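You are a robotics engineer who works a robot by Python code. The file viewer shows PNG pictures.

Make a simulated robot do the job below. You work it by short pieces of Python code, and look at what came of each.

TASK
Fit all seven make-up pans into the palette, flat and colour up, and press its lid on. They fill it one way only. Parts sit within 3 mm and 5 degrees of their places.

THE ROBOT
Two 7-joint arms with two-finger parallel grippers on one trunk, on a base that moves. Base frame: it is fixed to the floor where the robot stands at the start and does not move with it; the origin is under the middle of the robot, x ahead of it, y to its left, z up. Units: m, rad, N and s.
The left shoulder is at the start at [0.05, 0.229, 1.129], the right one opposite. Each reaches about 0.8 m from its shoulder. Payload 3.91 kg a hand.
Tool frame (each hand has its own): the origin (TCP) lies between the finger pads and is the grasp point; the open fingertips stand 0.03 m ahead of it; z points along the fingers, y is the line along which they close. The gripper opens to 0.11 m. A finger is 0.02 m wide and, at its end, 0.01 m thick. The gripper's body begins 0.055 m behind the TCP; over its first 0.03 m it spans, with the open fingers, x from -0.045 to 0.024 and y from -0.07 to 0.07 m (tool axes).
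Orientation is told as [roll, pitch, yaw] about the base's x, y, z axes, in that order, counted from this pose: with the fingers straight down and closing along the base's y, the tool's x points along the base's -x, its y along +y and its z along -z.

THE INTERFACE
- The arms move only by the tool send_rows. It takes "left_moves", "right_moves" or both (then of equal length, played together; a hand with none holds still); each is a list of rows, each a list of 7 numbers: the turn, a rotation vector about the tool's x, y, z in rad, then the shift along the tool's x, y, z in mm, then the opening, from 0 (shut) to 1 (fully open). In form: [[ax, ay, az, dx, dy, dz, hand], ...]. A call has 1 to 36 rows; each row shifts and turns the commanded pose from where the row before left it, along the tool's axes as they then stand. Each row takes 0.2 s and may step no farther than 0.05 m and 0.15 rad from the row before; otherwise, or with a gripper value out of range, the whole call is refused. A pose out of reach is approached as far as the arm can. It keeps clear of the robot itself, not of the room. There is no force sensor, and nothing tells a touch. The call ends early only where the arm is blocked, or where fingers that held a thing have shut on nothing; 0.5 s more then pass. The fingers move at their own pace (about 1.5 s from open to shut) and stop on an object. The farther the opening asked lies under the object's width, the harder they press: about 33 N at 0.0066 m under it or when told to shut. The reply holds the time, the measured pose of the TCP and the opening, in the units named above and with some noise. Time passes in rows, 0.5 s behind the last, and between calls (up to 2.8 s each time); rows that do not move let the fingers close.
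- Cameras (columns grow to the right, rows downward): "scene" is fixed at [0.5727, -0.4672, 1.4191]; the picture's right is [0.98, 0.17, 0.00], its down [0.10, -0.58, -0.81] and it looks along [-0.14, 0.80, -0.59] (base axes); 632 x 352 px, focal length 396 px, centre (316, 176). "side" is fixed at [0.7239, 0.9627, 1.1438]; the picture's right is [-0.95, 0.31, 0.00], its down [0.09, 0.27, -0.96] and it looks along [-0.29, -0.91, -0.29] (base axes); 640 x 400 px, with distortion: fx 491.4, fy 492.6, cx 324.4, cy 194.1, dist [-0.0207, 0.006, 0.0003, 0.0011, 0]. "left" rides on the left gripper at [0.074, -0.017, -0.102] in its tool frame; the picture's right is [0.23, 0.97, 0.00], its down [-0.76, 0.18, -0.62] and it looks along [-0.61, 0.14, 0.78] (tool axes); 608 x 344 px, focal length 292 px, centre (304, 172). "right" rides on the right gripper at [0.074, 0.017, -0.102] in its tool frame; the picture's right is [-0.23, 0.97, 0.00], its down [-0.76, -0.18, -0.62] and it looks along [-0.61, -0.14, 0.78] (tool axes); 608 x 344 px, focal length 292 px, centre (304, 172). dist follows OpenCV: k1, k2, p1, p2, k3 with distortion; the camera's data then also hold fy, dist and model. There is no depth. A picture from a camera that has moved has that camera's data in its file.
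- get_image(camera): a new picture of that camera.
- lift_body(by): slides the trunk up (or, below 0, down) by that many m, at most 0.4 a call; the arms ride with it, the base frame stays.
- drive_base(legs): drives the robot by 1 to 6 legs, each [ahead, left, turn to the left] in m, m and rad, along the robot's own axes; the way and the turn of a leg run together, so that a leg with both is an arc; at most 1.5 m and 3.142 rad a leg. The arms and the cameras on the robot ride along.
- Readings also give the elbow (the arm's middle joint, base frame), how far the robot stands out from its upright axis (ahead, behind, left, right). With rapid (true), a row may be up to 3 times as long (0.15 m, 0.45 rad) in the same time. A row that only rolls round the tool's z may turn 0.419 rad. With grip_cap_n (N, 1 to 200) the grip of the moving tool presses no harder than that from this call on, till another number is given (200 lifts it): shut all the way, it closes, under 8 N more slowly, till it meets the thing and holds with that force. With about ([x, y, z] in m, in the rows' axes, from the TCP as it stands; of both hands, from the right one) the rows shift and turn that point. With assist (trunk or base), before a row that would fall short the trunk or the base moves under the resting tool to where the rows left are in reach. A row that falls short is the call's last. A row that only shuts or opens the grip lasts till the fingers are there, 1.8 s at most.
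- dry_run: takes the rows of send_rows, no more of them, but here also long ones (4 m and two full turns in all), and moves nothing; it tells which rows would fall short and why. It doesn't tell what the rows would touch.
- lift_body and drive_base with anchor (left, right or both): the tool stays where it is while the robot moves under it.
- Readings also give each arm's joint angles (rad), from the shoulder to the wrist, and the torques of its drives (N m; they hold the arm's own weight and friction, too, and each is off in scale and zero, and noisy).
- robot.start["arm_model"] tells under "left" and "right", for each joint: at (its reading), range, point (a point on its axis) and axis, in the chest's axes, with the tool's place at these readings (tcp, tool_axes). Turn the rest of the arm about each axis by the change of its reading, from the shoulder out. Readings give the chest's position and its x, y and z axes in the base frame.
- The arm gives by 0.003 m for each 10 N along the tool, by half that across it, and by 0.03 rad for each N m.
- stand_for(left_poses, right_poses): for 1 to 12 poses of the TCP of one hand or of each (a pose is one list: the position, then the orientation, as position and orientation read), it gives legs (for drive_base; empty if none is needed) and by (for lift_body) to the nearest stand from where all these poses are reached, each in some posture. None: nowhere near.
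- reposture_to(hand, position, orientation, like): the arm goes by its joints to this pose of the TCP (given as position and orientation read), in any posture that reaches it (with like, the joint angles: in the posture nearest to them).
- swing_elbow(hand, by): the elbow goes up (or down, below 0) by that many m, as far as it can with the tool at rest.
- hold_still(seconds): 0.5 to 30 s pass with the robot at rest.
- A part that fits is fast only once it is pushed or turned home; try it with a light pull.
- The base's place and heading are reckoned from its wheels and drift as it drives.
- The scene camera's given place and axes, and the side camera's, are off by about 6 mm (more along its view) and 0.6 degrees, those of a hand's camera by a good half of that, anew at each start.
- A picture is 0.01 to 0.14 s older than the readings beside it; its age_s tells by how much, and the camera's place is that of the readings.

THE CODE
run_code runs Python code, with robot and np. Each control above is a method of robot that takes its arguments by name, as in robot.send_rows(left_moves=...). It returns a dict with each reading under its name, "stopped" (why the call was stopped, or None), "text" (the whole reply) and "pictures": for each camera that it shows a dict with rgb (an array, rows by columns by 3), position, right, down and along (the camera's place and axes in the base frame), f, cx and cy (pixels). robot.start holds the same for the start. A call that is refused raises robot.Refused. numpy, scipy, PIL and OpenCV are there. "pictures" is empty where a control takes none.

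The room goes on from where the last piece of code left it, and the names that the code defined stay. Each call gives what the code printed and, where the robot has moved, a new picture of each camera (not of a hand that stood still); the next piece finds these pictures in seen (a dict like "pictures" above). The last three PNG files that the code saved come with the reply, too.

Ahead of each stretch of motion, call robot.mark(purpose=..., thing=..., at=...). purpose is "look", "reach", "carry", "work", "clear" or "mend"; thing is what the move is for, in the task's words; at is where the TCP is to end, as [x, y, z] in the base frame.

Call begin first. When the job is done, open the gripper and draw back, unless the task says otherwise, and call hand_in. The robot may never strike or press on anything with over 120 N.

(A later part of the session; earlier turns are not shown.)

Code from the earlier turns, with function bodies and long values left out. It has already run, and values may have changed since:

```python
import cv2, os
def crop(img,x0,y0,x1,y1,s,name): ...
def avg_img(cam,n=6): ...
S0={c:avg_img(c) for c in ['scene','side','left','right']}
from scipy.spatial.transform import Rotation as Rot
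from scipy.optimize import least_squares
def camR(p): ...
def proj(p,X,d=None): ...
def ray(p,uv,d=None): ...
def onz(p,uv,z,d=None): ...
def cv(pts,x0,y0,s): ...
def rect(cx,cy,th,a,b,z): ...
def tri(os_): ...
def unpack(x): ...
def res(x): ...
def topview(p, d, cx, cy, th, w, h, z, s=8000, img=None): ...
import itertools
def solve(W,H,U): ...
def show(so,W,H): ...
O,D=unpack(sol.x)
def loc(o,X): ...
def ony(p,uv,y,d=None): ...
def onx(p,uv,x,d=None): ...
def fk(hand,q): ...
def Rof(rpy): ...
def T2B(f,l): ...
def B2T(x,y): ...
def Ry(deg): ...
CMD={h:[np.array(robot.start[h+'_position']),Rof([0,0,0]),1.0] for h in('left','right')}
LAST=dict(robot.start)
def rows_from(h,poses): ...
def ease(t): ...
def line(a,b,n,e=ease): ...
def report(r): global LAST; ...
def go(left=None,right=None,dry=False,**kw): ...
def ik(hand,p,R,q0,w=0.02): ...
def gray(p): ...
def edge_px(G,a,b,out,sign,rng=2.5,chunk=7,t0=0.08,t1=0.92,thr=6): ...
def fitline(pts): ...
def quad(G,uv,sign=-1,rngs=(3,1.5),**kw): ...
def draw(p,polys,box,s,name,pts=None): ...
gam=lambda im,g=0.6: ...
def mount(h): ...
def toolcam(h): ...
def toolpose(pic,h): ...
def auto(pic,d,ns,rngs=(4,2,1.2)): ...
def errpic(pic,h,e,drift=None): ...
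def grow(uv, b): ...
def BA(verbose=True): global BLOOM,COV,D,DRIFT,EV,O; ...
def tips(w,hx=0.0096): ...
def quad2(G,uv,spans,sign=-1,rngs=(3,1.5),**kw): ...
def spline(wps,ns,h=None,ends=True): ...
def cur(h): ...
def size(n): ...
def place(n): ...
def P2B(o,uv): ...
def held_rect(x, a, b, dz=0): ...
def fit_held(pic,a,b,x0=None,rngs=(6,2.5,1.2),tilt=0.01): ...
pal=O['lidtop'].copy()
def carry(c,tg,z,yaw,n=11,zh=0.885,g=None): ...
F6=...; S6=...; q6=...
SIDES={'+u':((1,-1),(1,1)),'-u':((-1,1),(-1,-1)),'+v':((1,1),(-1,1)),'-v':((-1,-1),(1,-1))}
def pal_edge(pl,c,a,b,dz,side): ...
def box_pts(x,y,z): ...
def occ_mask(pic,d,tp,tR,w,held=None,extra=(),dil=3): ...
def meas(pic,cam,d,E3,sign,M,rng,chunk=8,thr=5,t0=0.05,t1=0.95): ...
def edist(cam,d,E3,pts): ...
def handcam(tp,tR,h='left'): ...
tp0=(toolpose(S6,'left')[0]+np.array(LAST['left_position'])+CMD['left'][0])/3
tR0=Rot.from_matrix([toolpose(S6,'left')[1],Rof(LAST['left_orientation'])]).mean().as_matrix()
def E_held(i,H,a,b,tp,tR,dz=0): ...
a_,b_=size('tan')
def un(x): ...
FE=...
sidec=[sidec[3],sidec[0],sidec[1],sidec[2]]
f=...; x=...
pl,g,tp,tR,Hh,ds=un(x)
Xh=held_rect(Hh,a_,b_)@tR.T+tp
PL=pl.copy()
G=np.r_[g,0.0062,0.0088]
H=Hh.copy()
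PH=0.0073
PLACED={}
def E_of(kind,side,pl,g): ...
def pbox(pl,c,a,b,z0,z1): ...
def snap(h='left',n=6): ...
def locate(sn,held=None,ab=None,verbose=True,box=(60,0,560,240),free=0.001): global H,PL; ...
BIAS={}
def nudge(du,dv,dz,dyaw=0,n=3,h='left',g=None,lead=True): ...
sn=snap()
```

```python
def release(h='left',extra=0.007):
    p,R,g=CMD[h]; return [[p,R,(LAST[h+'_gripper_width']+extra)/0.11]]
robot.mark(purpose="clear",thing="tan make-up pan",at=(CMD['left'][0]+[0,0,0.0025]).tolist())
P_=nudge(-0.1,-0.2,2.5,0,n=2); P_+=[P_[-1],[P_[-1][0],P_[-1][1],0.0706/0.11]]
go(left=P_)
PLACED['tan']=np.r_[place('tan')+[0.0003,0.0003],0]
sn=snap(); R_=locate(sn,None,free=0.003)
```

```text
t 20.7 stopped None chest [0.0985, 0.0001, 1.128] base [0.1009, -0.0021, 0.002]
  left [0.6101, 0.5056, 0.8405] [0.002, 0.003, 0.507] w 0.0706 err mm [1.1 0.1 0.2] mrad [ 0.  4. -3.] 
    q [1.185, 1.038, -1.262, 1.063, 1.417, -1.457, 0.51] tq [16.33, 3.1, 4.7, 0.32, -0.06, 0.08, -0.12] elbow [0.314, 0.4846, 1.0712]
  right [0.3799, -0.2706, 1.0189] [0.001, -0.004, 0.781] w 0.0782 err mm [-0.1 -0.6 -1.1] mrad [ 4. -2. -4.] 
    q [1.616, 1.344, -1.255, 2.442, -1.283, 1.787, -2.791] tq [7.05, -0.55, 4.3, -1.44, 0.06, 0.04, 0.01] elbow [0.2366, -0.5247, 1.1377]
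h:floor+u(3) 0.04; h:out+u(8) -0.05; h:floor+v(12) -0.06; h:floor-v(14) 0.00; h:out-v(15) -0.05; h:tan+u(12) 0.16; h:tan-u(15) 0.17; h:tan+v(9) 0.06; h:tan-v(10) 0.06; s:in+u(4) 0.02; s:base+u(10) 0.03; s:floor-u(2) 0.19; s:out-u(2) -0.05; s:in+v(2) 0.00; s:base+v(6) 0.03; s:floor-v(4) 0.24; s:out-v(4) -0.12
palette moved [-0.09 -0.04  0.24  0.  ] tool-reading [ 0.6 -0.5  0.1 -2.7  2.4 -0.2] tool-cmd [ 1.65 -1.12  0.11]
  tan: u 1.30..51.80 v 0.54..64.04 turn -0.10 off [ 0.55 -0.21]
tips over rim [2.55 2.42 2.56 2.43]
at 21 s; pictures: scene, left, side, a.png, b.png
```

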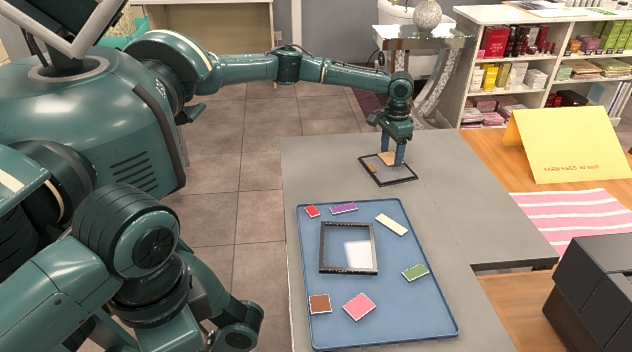

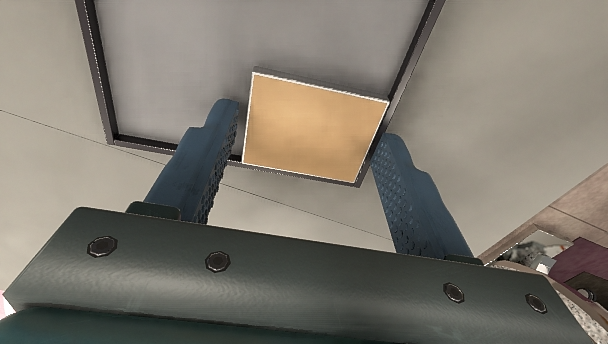

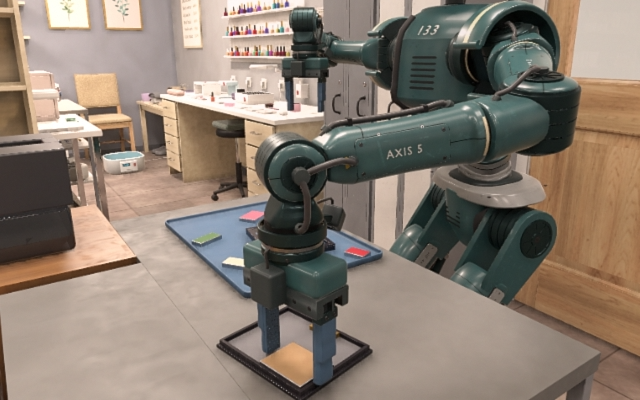

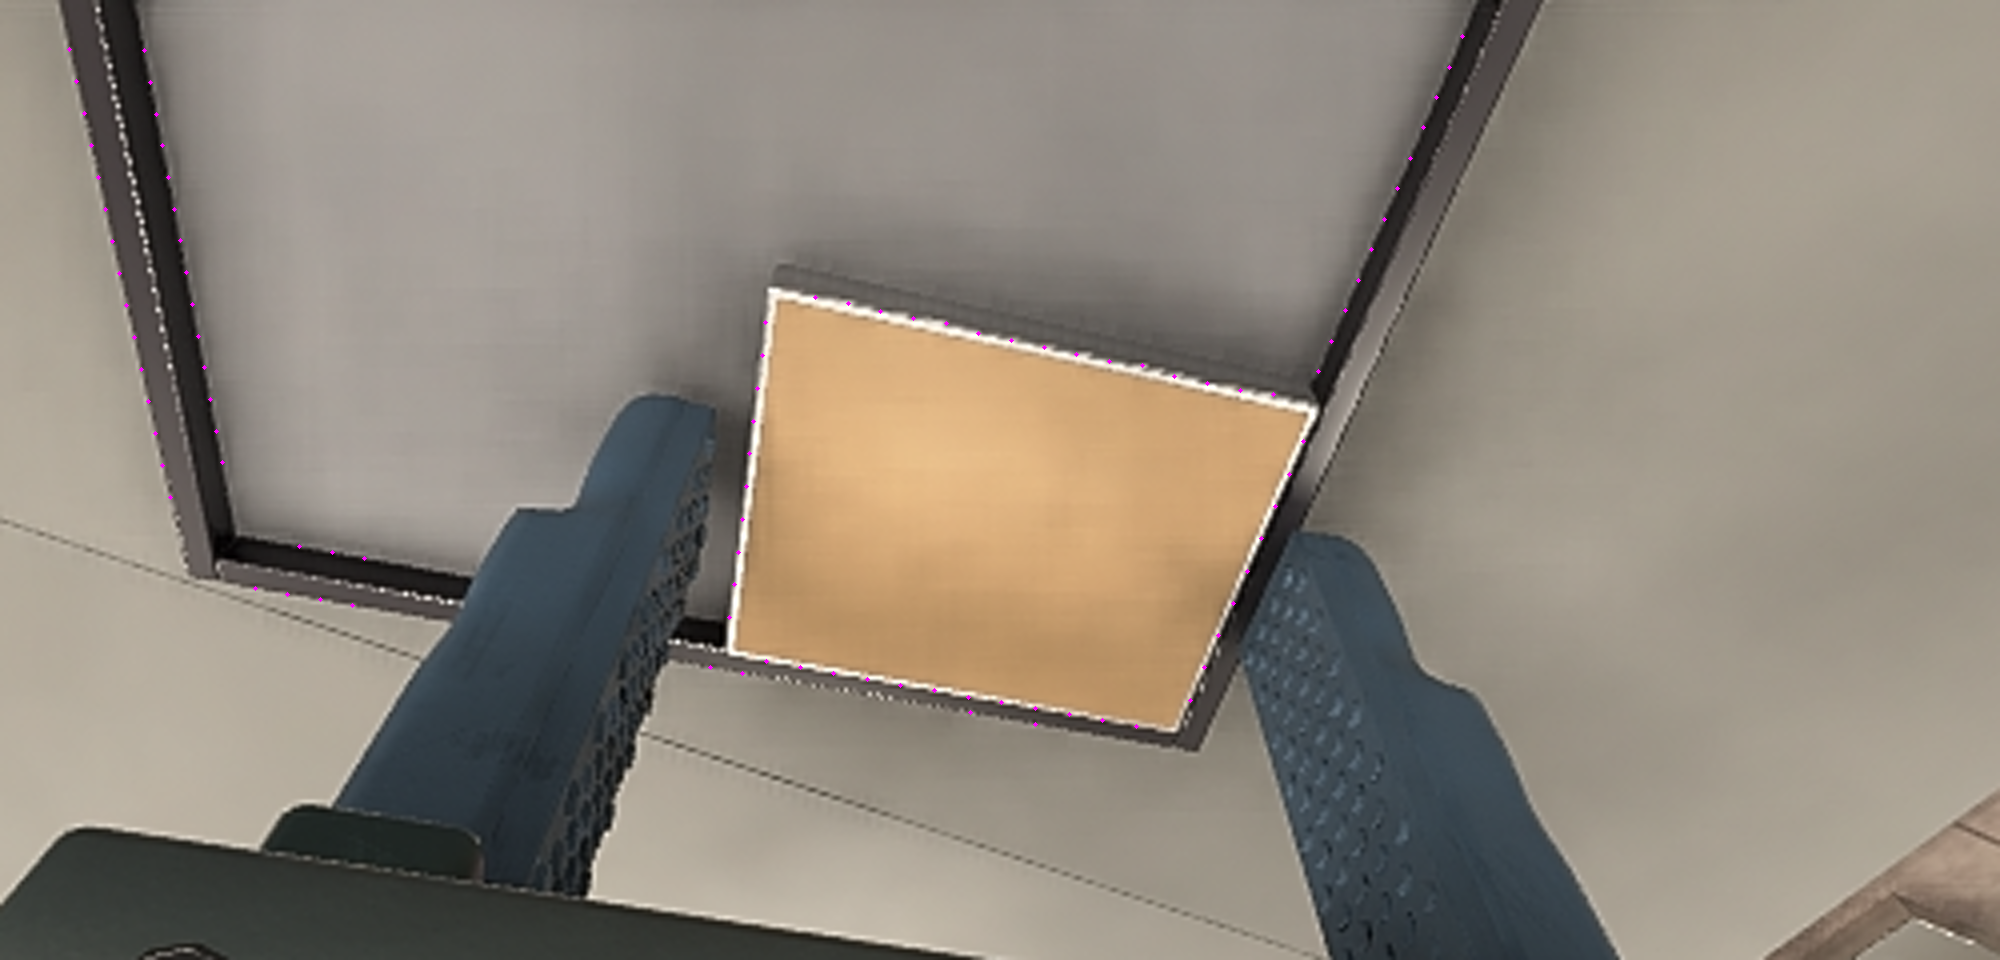

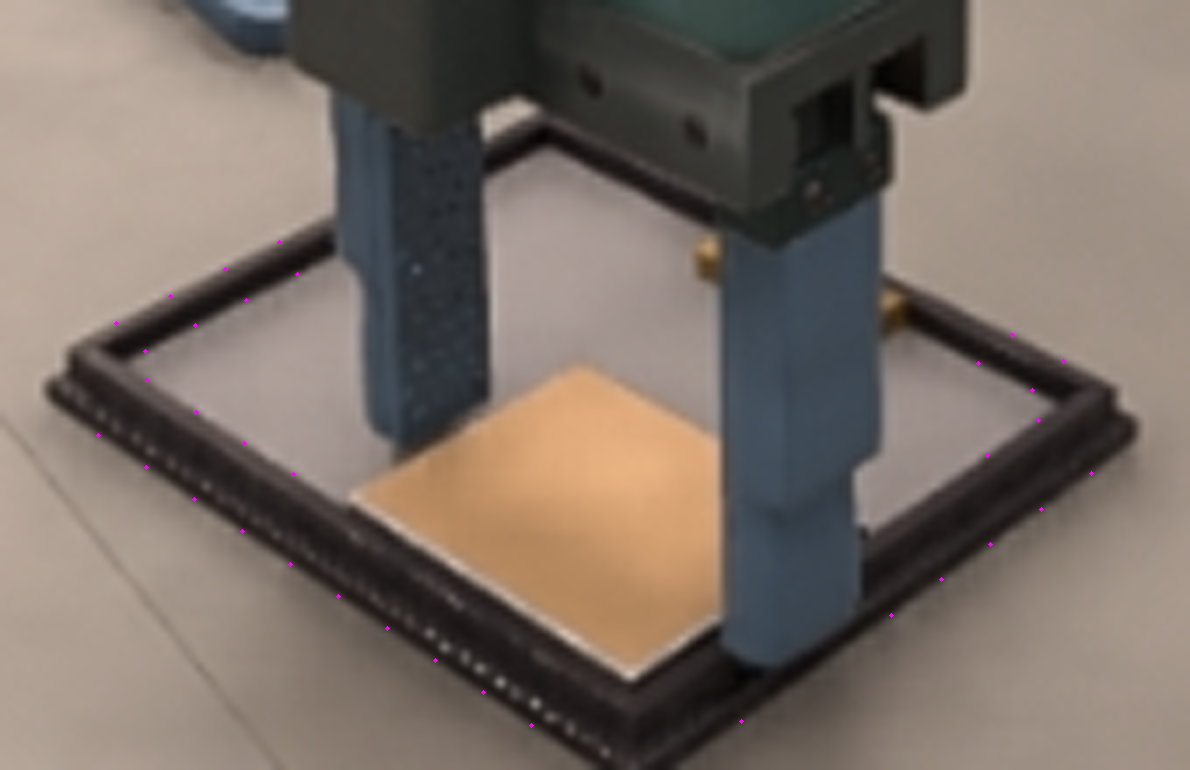

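```python
GRIP={'pink':(0,size('pink')),'purple':(-90,size('purple')),'cream':(-90,size('cream')),'green':(0,size('green')),'brown':(0,size('brown')),'red':(-90,size('red')[::-1])}
def see_pan(n,sn,uv0=None):
    a,b=GRIP[n][1]; tp,tR=sn['tp'],sn['tR']; o=O[n]
    c=tR.T@(np.array([o[0],o[1],o[5]])-tp)
    Rp=Ry(np.degrees(o[2])+GRIP[n][0]); rv=Rot.from_matrix(tR.T@Rp).as_rotvec()
    x0=np.r_[c,rv]; tc=toolcam('left')
    q,E=quad(gray(sn['S']),proj(tc,held_rect(x0,a,b),D['left']) if uv0 is None else uv0,rngs=(7,3,1.2))
    s=least_squares(lambda x:np.r_[((grow(proj(tc,held_rect(x,a,b),D['left']),0.3)-q)/0.25).ravel(),(x[3:5]-rv[:2])/0.003,(x[2]-c[2])/0.0006],x0,x_scale='jac'); x=s.x
    print(n,'in tool mm',(x[:3]*1000).round(2),'expected',(c*1000).round(2),'turn',np.degrees(x[5]).round(2),'res',(s.fun[:8]*.25).round(2))
    T=proj(tc,tips(sn['w']),D['left'])
    fp=[proj(tc,np.array([[.01,s_*sn['w']/2,x[2]],[-.01,s_*sn['w']/2,x[2]],[-.01,s_*(sn['w']/2+.01),x[2]],[.01,s_*(sn['w']/2+.01),x[2]]])+[x[0],x[1],0],D['left']) for s_ in(-1,1)]
    draw(sn['S'],[q]+fp,(170,0,450,210),5,'a.png')
    return x,np.abs(s.fun[:8]*.25).max()
def approach(n,rows,margin=0.014):
    o=O[n]; yw=np.degrees(o[2])+GRIP[n][0]
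    P_=carry(cur('left'),o[:2],0.849,yw,n=rows,zh=0.88,g=(GRIP[n][1][1]+margin)/0.11)
    r=go(left=P_,dry=True)
    if 'every row' not in r['text']: raise RuntimeError('reach')
    robot.mark(purpose="reach",thing=n+" make-up pan",at=[float(o[0]),float(o[1]),0.8375])
    go(left=P_); return snap()
sn=approach('pink',12); X_,e_=see_pan('pink',sn)
```

```text
every row is in reach
Traceback (most recent call last):
  File "code27", line 22, in <module>
    sn=approach('pink',12); X_,e_=see_pan('pink',sn)
  File "code27", line 21, in approach
    go(left=P_); return snap()
    ~~^^^^^^^^^
  File "code11", line 32, in go
    r=robot.send_rows(**a,**kw)
Refused: row 8 steps farther than a row can; nothing moved
at 21 s; pictures: scene, side
```

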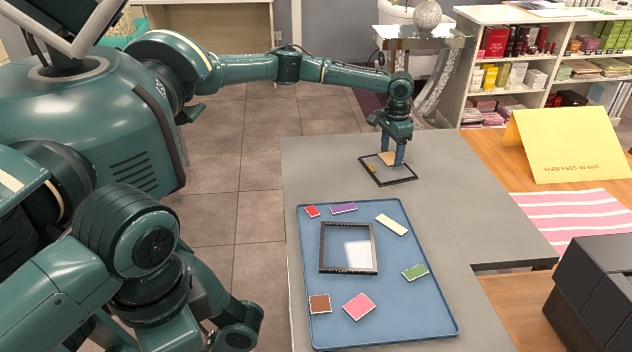

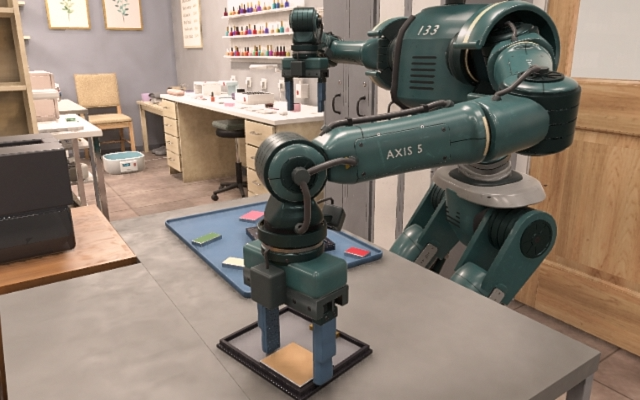

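```python
def autocarry(tg,z,yw,zh=0.88,g=None,h='left'):
    for n in range(5,30):
        P_=carry(cur(h),tg,z,yw,n=n,zh=zh,g=g); R=np.array(rows_from(h,P_))
        if np.linalg.norm(R[:,:3],axis=1).max()<0.148 and np.linalg.norm(R[:,3:6],axis=1).max()<49: return P_
def approach(n,margin=0.014):
    o=O[n]; yw=np.degrees(o[2])+GRIP[n][0]
    P_=autocarry(o[:2],0.849,yw,g=(GRIP[n][1][1]+margin)/0.11)
    r=go(left=P_,dry=True)
    if 'every row' not in r['text']: raise RuntimeError('reach')
    robot.mark(purpose="reach",thing=n+" make-up pan",at=[float(o[0]),float(o[1]),0.8375])
    go(left=P_); return snap()
sn=approach('pink'); X_,e_=see_pan('pink',sn)
```

```text
every row is in reach
t 25.1 stopped None chest [0.0987, 0.0003, 1.1277] base [0.1009, -0.0021, 0.002]
  left [0.5686, -0.0127, 0.848] [-0.001, 0.003, 0.857] w 0.0517 err mm [ 1.6 -0.1 -1. ] mrad [-3.  1.  1.] 
    q [1.236, 0.166, -1.398, 1.407, 1.229, -1.623, 2.058] tq [20.81, -1.38, 5.59, 1.86, 0.13, -0.02, -0.07] elbow [0.4432, 0.2607, 1.0274]
  right [0.3801, -0.2704, 1.0189] [0.001, -0.002, 0.781] w 0.0782 err mm [ 0.1 -0.4 -1.1] mrad [ 2. -1. -4.] 
    q [1.616, 1.344, -1.255, 2.442, -1.283, 1.787, -2.791] tq [6.39, -0.08, 4.46, -1.14, 0.03, 0.02, 0.02] elbow [0.2376, -0.5278, 1.1396]
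pink in tool mm [-0.9   2.17 39.79] expected [ 0.4   1.26 38.54] turn 0.4 res [-0.18 -0.14  0.14  0.01  0.01  0.25  0.05 -0.  ]
at 25 s; pictures: scene, left, side, a.png
```

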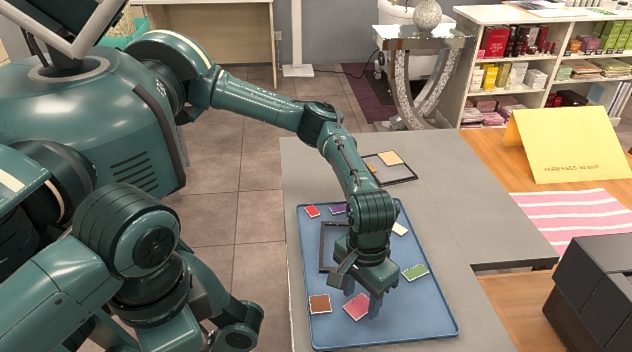

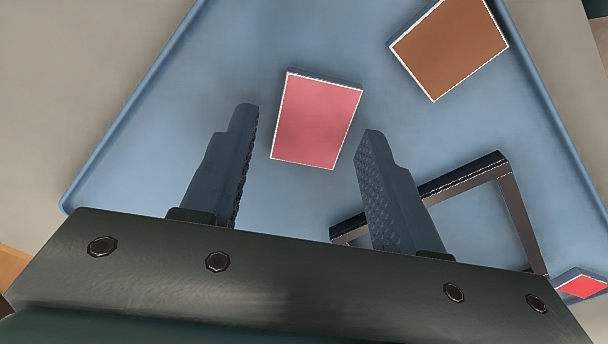

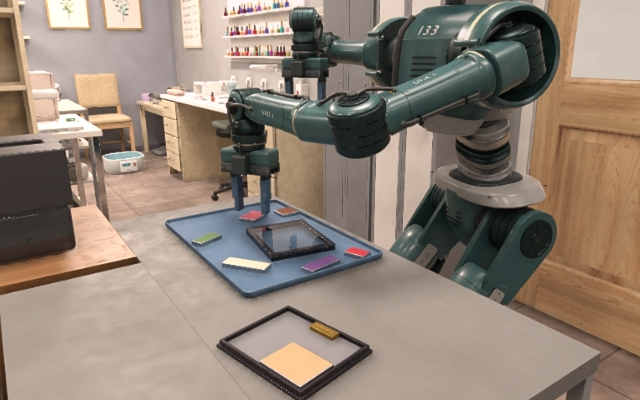

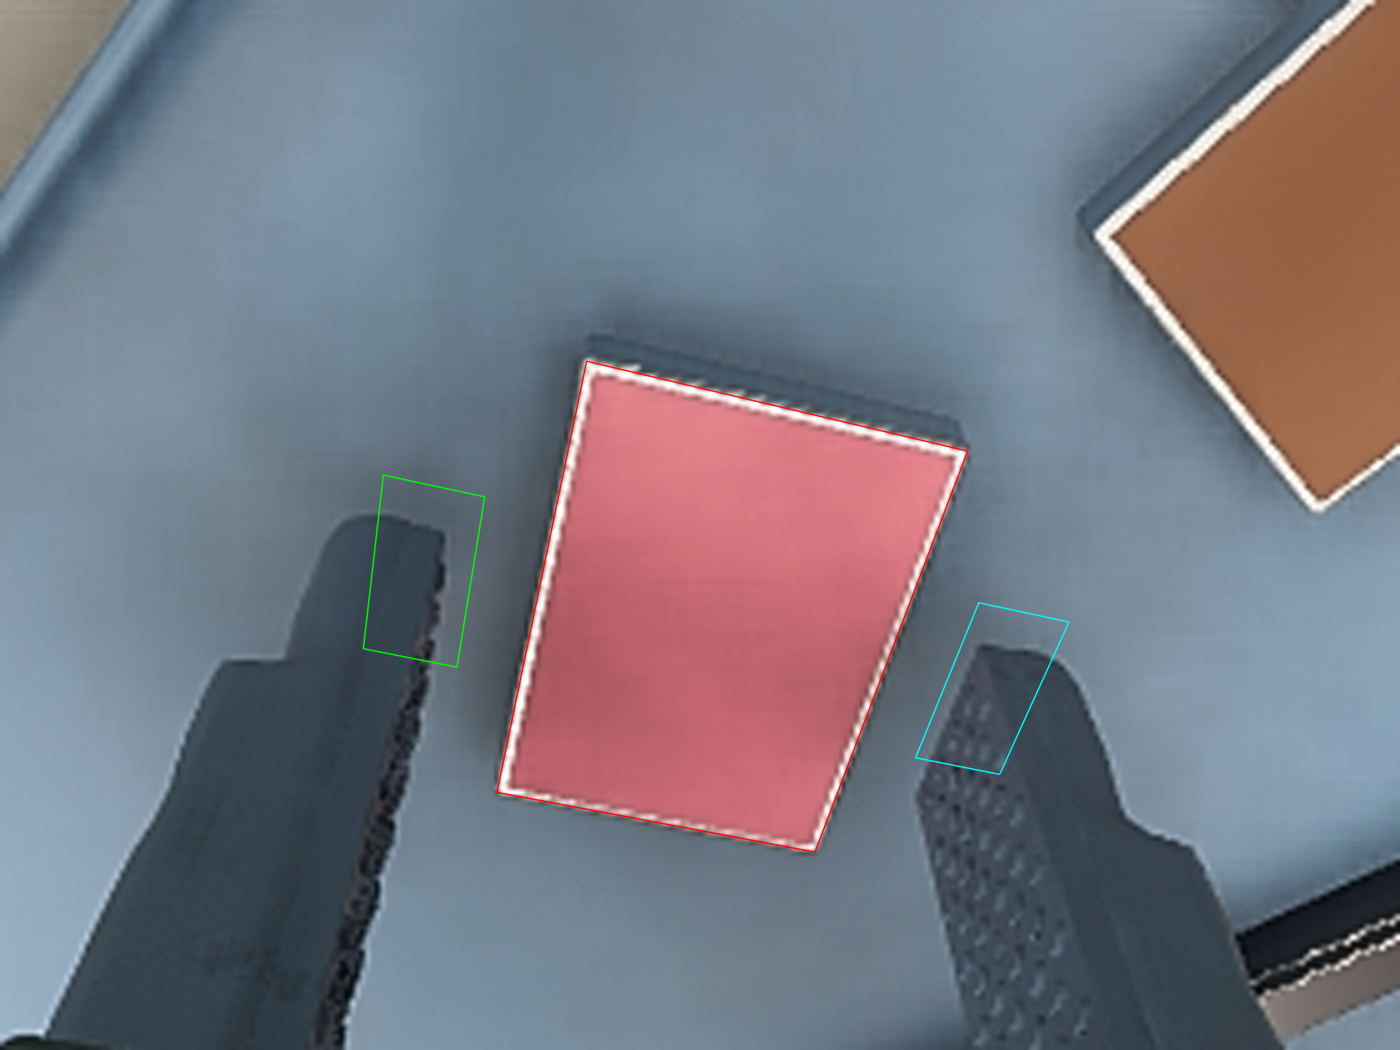

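```python
def grasp(n,x,z=0.8372,k=0.6):
    global H
    p,R,g=CMD['left']; t=p+R@np.array([x[0]*k,x[1]*k,0]); t[2]=z
    P_=line(CMD['left'],[t,R@Rot.from_rotvec([0,0,x[5]]).as_matrix(),g],3); P_.append([P_[-1][0],P_[-1][1],0.0])
    robot.mark(purpose="reach",thing=n+" make-up pan",at=t.tolist())
    go(left=P_,grip_cap_n=12)
    S=avg_img('left',5); H,q=fit_held(S,*GRIP[n][1]); draw(S,[q],(190,30,430,210),5,'c.png')
    return abs(LAST['left_gripper_width']-GRIP[n][1][1])<0.0015 and 0.026<H[2]<0.0292
def bring(n,off,dyaw=0,z=0.848):
    R=Ry(np.degrees(PL[2])+dyaw); tg=P2B(PL,place(n)+np.array(off)/1000)-(R@H[:3])[:2]
    P_=autocarry(tg,z,np.degrees(PL[2])+dyaw)
    r=go(left=P_,dry=True)
    if 'every row' not in r['text']: raise RuntimeError('reach')
    robot.mark(purpose="carry",thing=n+" make-up pan",at=[*P2B(PL,place(n)).tolist(),0.841])
    go(left=P_); return snap()
if grasp('pink',X_):
    sn=bring('pink',(-0.8,-1.5)); R_=locate(sn,'pink')
```

```text
t 27.6 stopped None chest [0.0987, 0.0004, 1.1277] base [0.1009, -0.0021, 0.002]
  left [0.5672, -0.0125, 0.838] [-0.003, -0.002, 0.846] w 0.0379 err mm [ 0.8 -1.1  0.8] mrad [-0. -4. -3.] 
    q [1.216, 0.169, -1.41, 1.407, 1.208, -1.602, 2.051] tq [20.89, -1.59, 5.79, 1.42, 0.14, 0.03, -0.11] elbow [0.4408, 0.2606, 1.0236]
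  right [0.3801, -0.2704, 1.0189] [0.001, -0.002, 0.781] w 0.0782 err mm [ 0.1 -0.4 -1.1] mrad [ 2. -1. -4.] 
    q [1.616, 1.344, -1.255, 2.442, -1.283, 1.787, -2.791] tq [6.82, -0.13, 4.55, -1.42, 0.01, 0.06, 0.06] elbow [0.2376, -0.5278, 1.1396]
held mm [-1.31  0.22 28.48] deg [-0.13 -0.04 -0.14] res px [ 0.13  0.17 -0.03 -0.12  0.17 -0.04 -0.28 -0.04]
every row is in reach
t 31.5 stopped None chest [0.0987, 0.0004, 1.1281] base [0.1009, -0.0021, 0.002]
  left [0.5582, 0.4874, 0.8495] [0.002, 0.002, 0.516] w 0.0379 err mm [ 0.6 -1.   1.5] mrad [1. 3. 3.] 
    q [1.107, 1.227, -1.234, 1.401, 1.438, -1.445, 0.674] tq [14.34, 3.25, 5.41, 0.73, 0.09, 0.1, -0.07] elbow [0.2601, 0.5163, 1.0803]
  right [0.3801, -0.2704, 1.0189] [0.001, -0.002, 0.781] w 0.0782 err mm [ 0.1 -0.4 -1.1] mrad [ 2. -1. -4.] 
    q [1.616, 1.344, -1.255, 2.443, -1.283, 1.787, -2.791] tq [6.84, -1.02, 4.28, -1.27, 0.02, 0.07, 0.02] elbow [0.2365, -0.5253, 1.1359]
held mm [-0.99  0.17 28.15] deg [-0.08 -0.16 -0.2 ] res px [ 0.14  0.04 -0.13  0.07  0.37 -0.13 -0.38 -0.  ]
h:floor+u(7) 0.14; h:out+u(7) -0.03; h:in-u(20) -0.00; h:base-u(2) 0.30; h:ledge+v(10) -0.25; h:floor-v(19) 0.03; h:out-v(21) -0.08; h:tan+u(3) 0.00; h:tan+v(5) -0.00; s:in+u(4) 0.03; s:base+u(10) -0.02; s:floor-u(2) 0.06; s:base+v(8) 0.00; s:floor-v(8) 0.16; s:out-v(8) -0.15; s:held2(5) 0.05
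palette moved [ 0.05  0.04 -1.98 -0.  ] tool-reading [ 1.2  0.2 -0.3 -0.7  2.5 -0.3] tool-cmd [ 1.85 -1.18  0.95]
  tan: u 1.44..51.94 v 0.36..63.86 turn -0.08 off [ 0.69 -0.39]
tips over rim [11.04 10.95 11.13 11.04]
HELD u -51.43..-0.93 v 23.33..60.83 turn 0.50 off [-0.18 -3.42] bottom over floor [10.96 11.11 11.2  11.05] H [-1.2  0.2 28.5 -1.6 -6.4 -3.5]
at 32 s; pictures: scene, left, side, c.png, a.png, b.png
```

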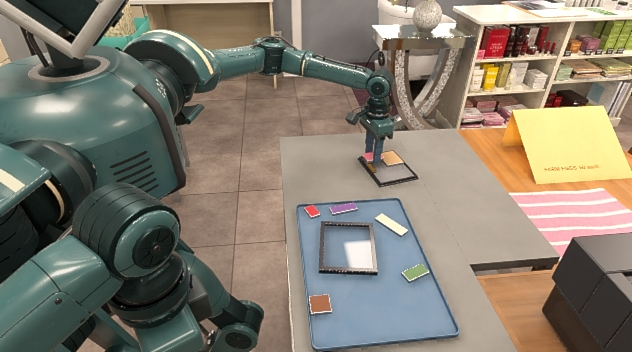

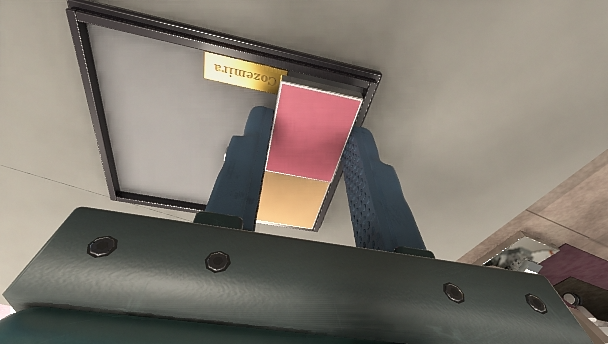

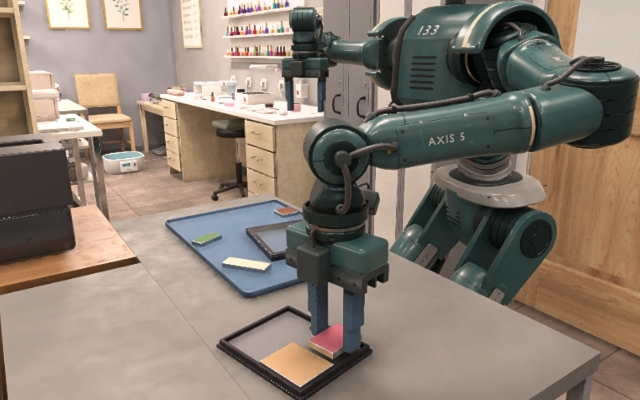

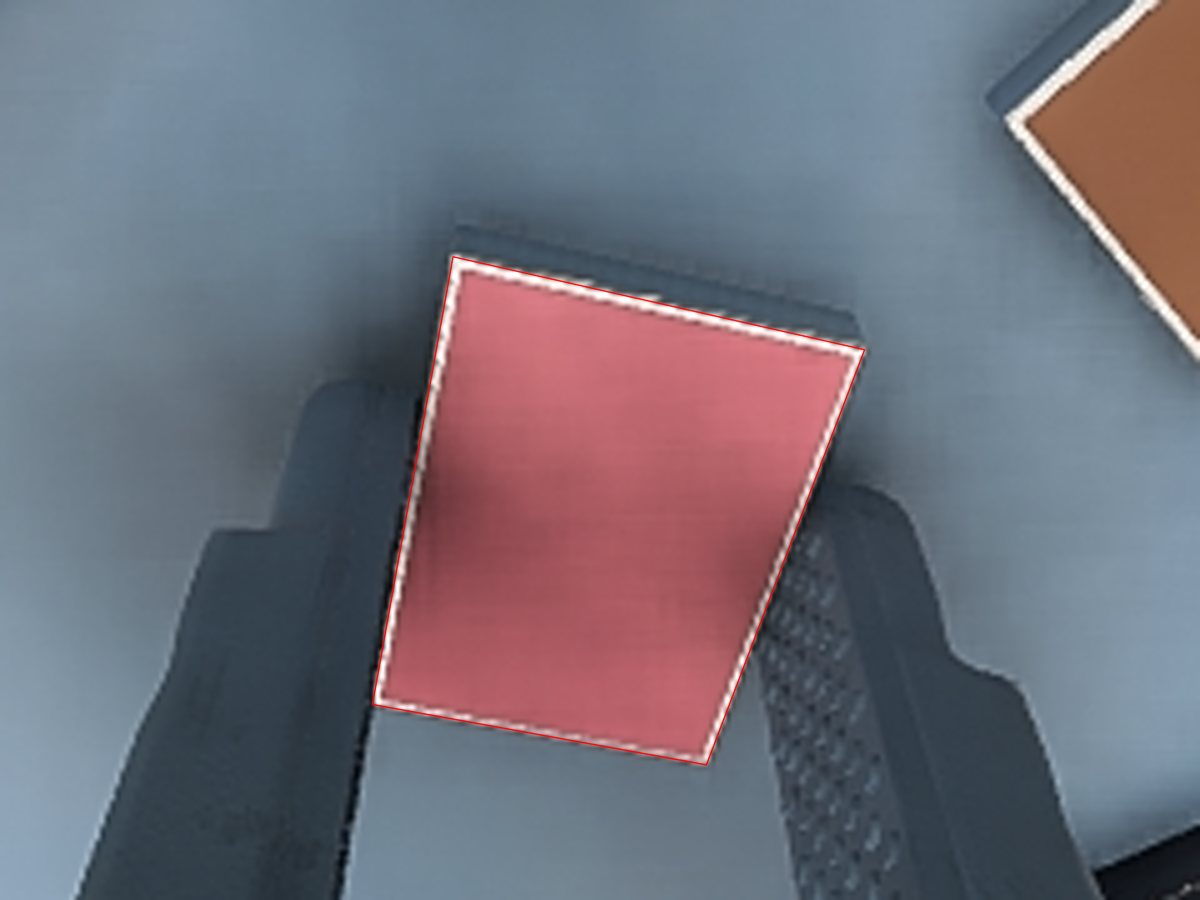

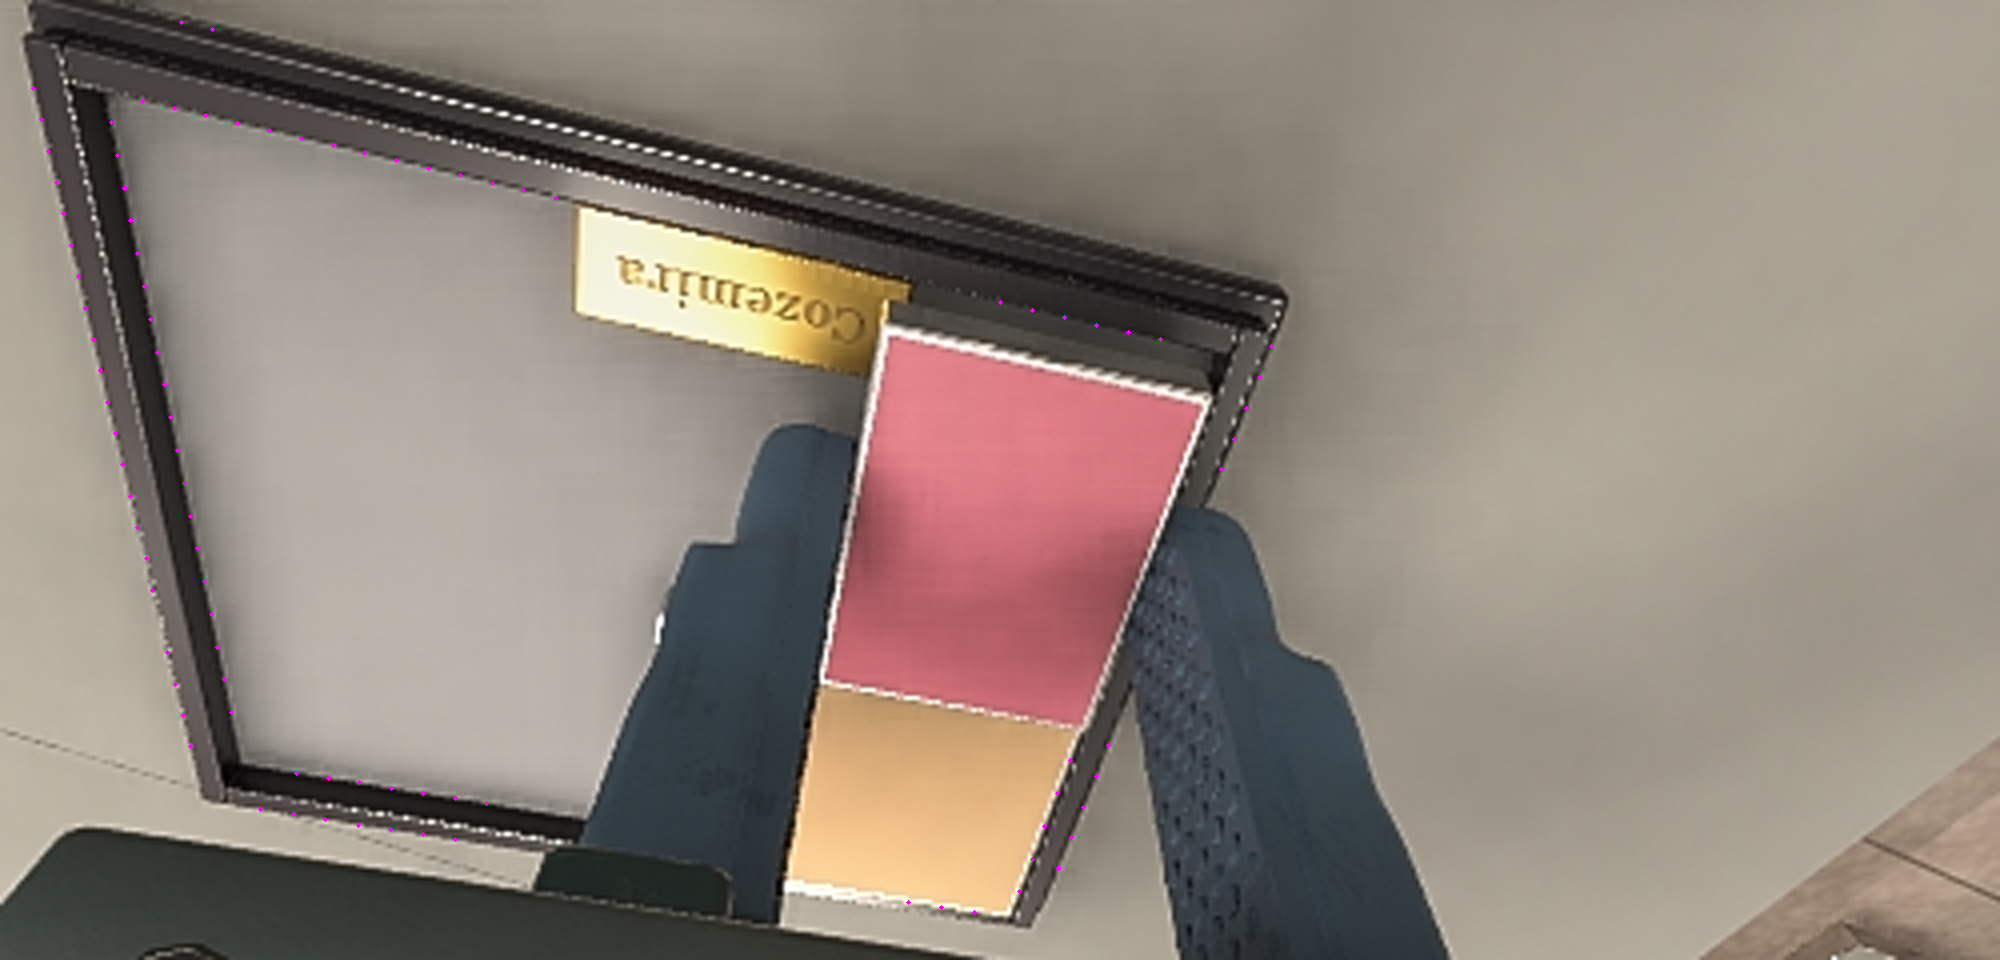

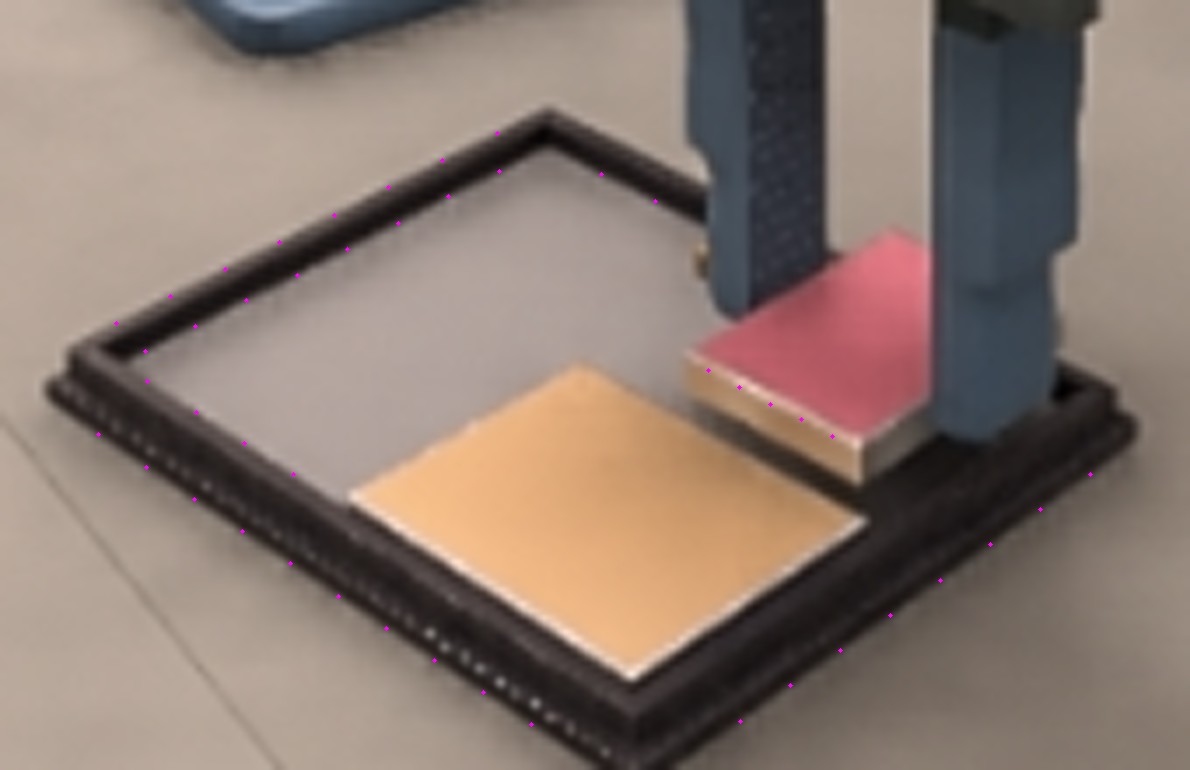

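```python
hc=handcam(R_['tp'],R_['tR'])
print('gold',loc(PL,onz(hc,cv([(576,203),(572,312),(911,283),(862,375)],60,0,4),PL[3],D['left'])))
go(left=nudge(0.5,3.5,-3.3,-0.4,n=3))
sn=snap(); R_=locate(sn,'pink')
```

```text
gold [[-52.3171 -12.9863]
 [-39.4983 -13.1384]
 [-52.1824  25.3992]
 [-39.6756  21.7694]]
t 32.4 stopped None chest [0.0987, 0.0003, 1.1281] base [0.1009, -0.0021, 0.002]
  left [0.5566, 0.4906, 0.8463] [0.002, 0.002, 0.507] w 0.0379 err mm [ 0.3 -1.   1.6] mrad [1. 3. 1.] 
    q [1.098, 1.23, -1.236, 1.396, 1.438, -1.435, 0.654] tq [14.14, 3.49, 5.96, 0.18, 0.11, 0.11, -0.13] elbow [0.26, 0.5132, 1.08]
  right [0.3801, -0.2703, 1.0189] [0.001, -0.002, 0.781] w 0.0782 err mm [ 0.1 -0.3 -1.1] mrad [ 2. -1. -4.] 
    q [1.616, 1.344, -1.255, 2.442, -1.283, 1.787, -2.791] tq [6.94, -0.35, 4.7, -1.41, 0.09, -0.01, -0.02] elbow [0.2365, -0.5253, 1.1359]
held mm [-0.77  0.13 27.98] deg [-0.18 -0.37 -0.14] res px [ 0.19  0.32 -0.05 -0.16  0.38 -0.08 -0.55 -0.13]
h:floor+u(7) 0.04; h:in-u(13) -0.16; h:base-u(12) 0.93; h:ledge+v(10) -0.23; h:floor-v(20) 0.06; h:out-v(22) -0.09; h:tan+v(5) -0.00; s:in+u(4) -0.00; s:base+u(10) -0.01; s:floor-u(2) 0.09; s:out-u(2) -0.02; s:base+v(8) -0.00; s:floor-v(8) 0.17; s:out-v(8) -0.14; s:held2(5) 0.06
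palette moved [-0.01  0.01  1.53  0.  ] tool-reading [ 1.4 -0.3 -0.5 -0.2  3.9 -1.4] tool-cmd [ 1.69 -1.52  0.13]
  tan: u 1.44..51.94 v 0.23..63.73 turn -0.20 off [ 0.69 -0.52]
tips over rim [6.91 6.8  7.02 6.91]
HELD u -51.28..-0.78 v 26.63..64.13 turn -0.34 off [-0.03 -0.12] bottom over floor [6.68 6.87 7.18 6.98] H [ -1.1   0.2  28.5  -2.2 -11.8  -1.4]
at 32 s; pictures: scene, left, side, a.png, b.png
```

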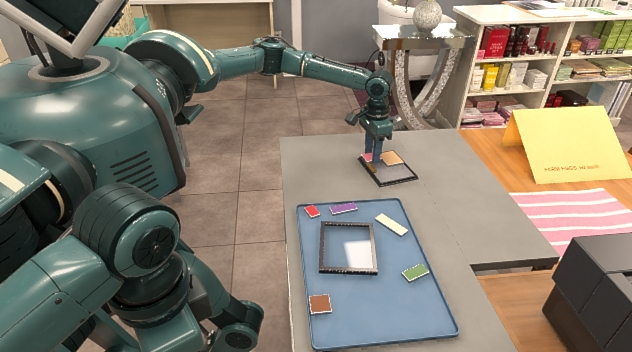

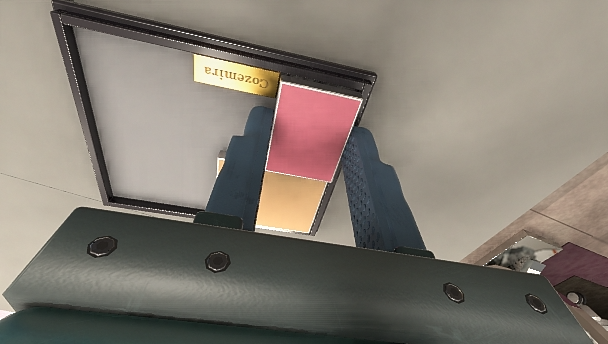

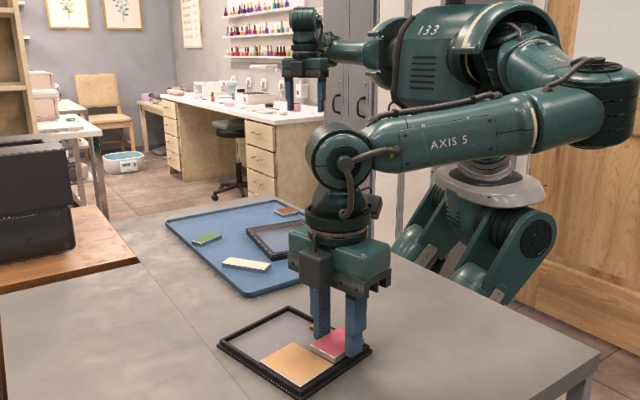

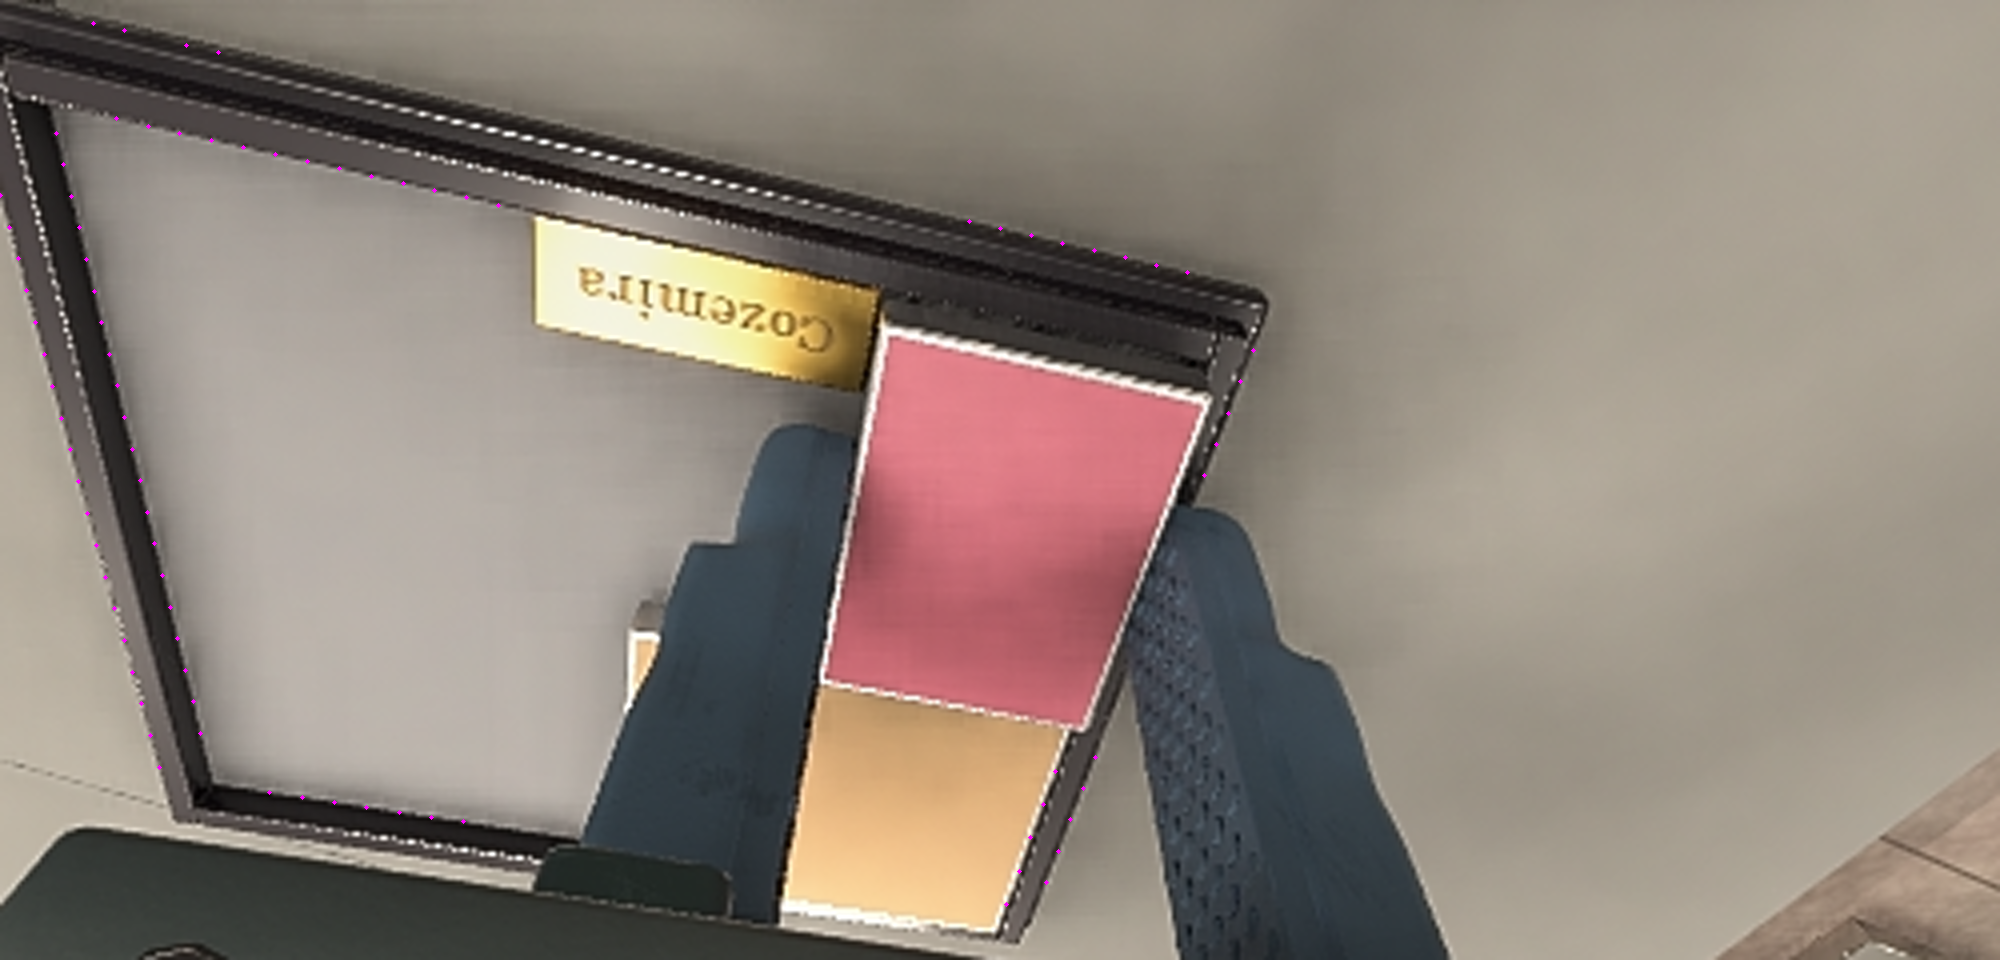

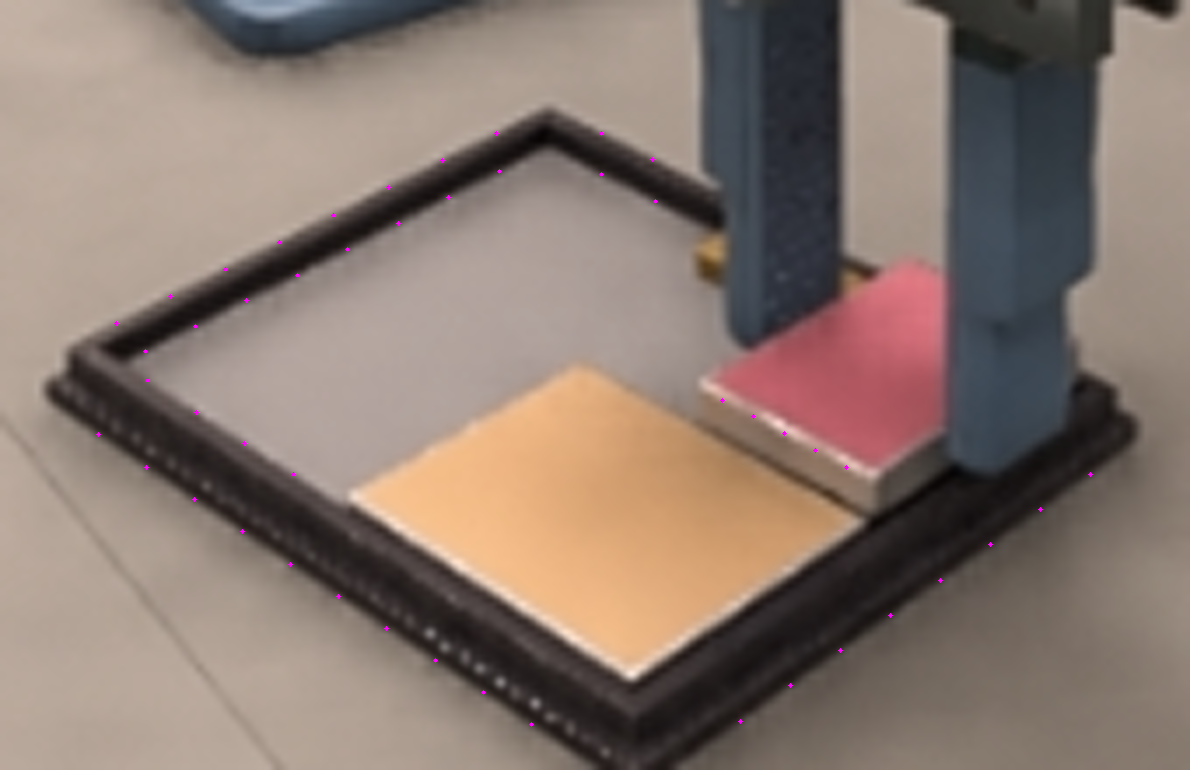

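```python
BIAS[('h','base','-u')]=0.7; BIAS[('h','ledge','+v')]=-0.25
go(left=nudge(0.1,0.2,-4.1,0.1,n=2))
sn=snap(); R_=locate(sn,'pink')
```

```text
t 33.7 stopped None chest [0.0987, 0.0002, 1.1281] base [0.1009, -0.0021, 0.002]
  left [0.5562, 0.4917, 0.8417] [0.0, 0.0, 0.507] w 0.0379 err mm [-0.1 -0.2  1.1] mrad [ 0.  0. -0.] 
    q [1.089, 1.229, -1.237, 1.391, 1.438, -1.422, 0.651] tq [12.22, 4.67, 5.19, 0.13, -0.07, -0.43, -0.14] elbow [0.2571, 0.5168, 1.0786]
  right [0.3801, -0.2705, 1.0188] [0.003, -0.002, 0.781] w 0.0782 err mm [ 0.1 -0.5 -1.2] mrad [ 4.  1. -4.] 
    q [1.616, 1.344, -1.255, 2.443, -1.283, 1.787, -2.791] tq [6.78, -0.69, 4.23, -1.4, 0.1, 0.06, -0.02] elbow [0.2365, -0.5253, 1.1359]
held mm [-0.66  0.06 27.62] deg [ 0.01 -0.61 -0.26] res px [ 0.15  0.49 -0.04 -0.27  0.48  0.18 -0.61 -0.47]
h:floor+u(7) 0.07; h:in-u(13) 0.08; h:base-u(24) -0.25; h:ledge+v(12) -0.16; h:floor-v(20) 0.04; h:out-v(23) -0.08; h:tan+v(6) 0.00; s:in+u(4) 0.02; s:base+u(10) -0.05; s:floor-u(2) 0.09; s:out-u(2) -0.05; s:base+v(6) -0.00; s:floor-v(8) 0.18; s:out-v(8) -0.14; s:held2(5) 0.07
palette moved [ 0.01  0.09 -2.99  0.  ] tool-reading [ 1.5 -0.7 -0.6 -1.6  2.8 -0.3] tool-cmd [ 1.57 -1.07 -0.41]
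  tan: u 1.44..51.94 v 0.36..63.86 turn 0.05 off [ 0.69 -0.39]
tips over rim [2.3  2.22 2.32 2.24]
HELD u -51.16..-0.67 v 27.04..64.54 turn 0.18 off [0.09 0.29] bottom over floor [2.18 2.21 2.66 2.63] H [ -1.1   0.2  28.4  -0.3 -13.   -5. ]
at 34 s; pictures: scene, left, side, a.png, b.png
```

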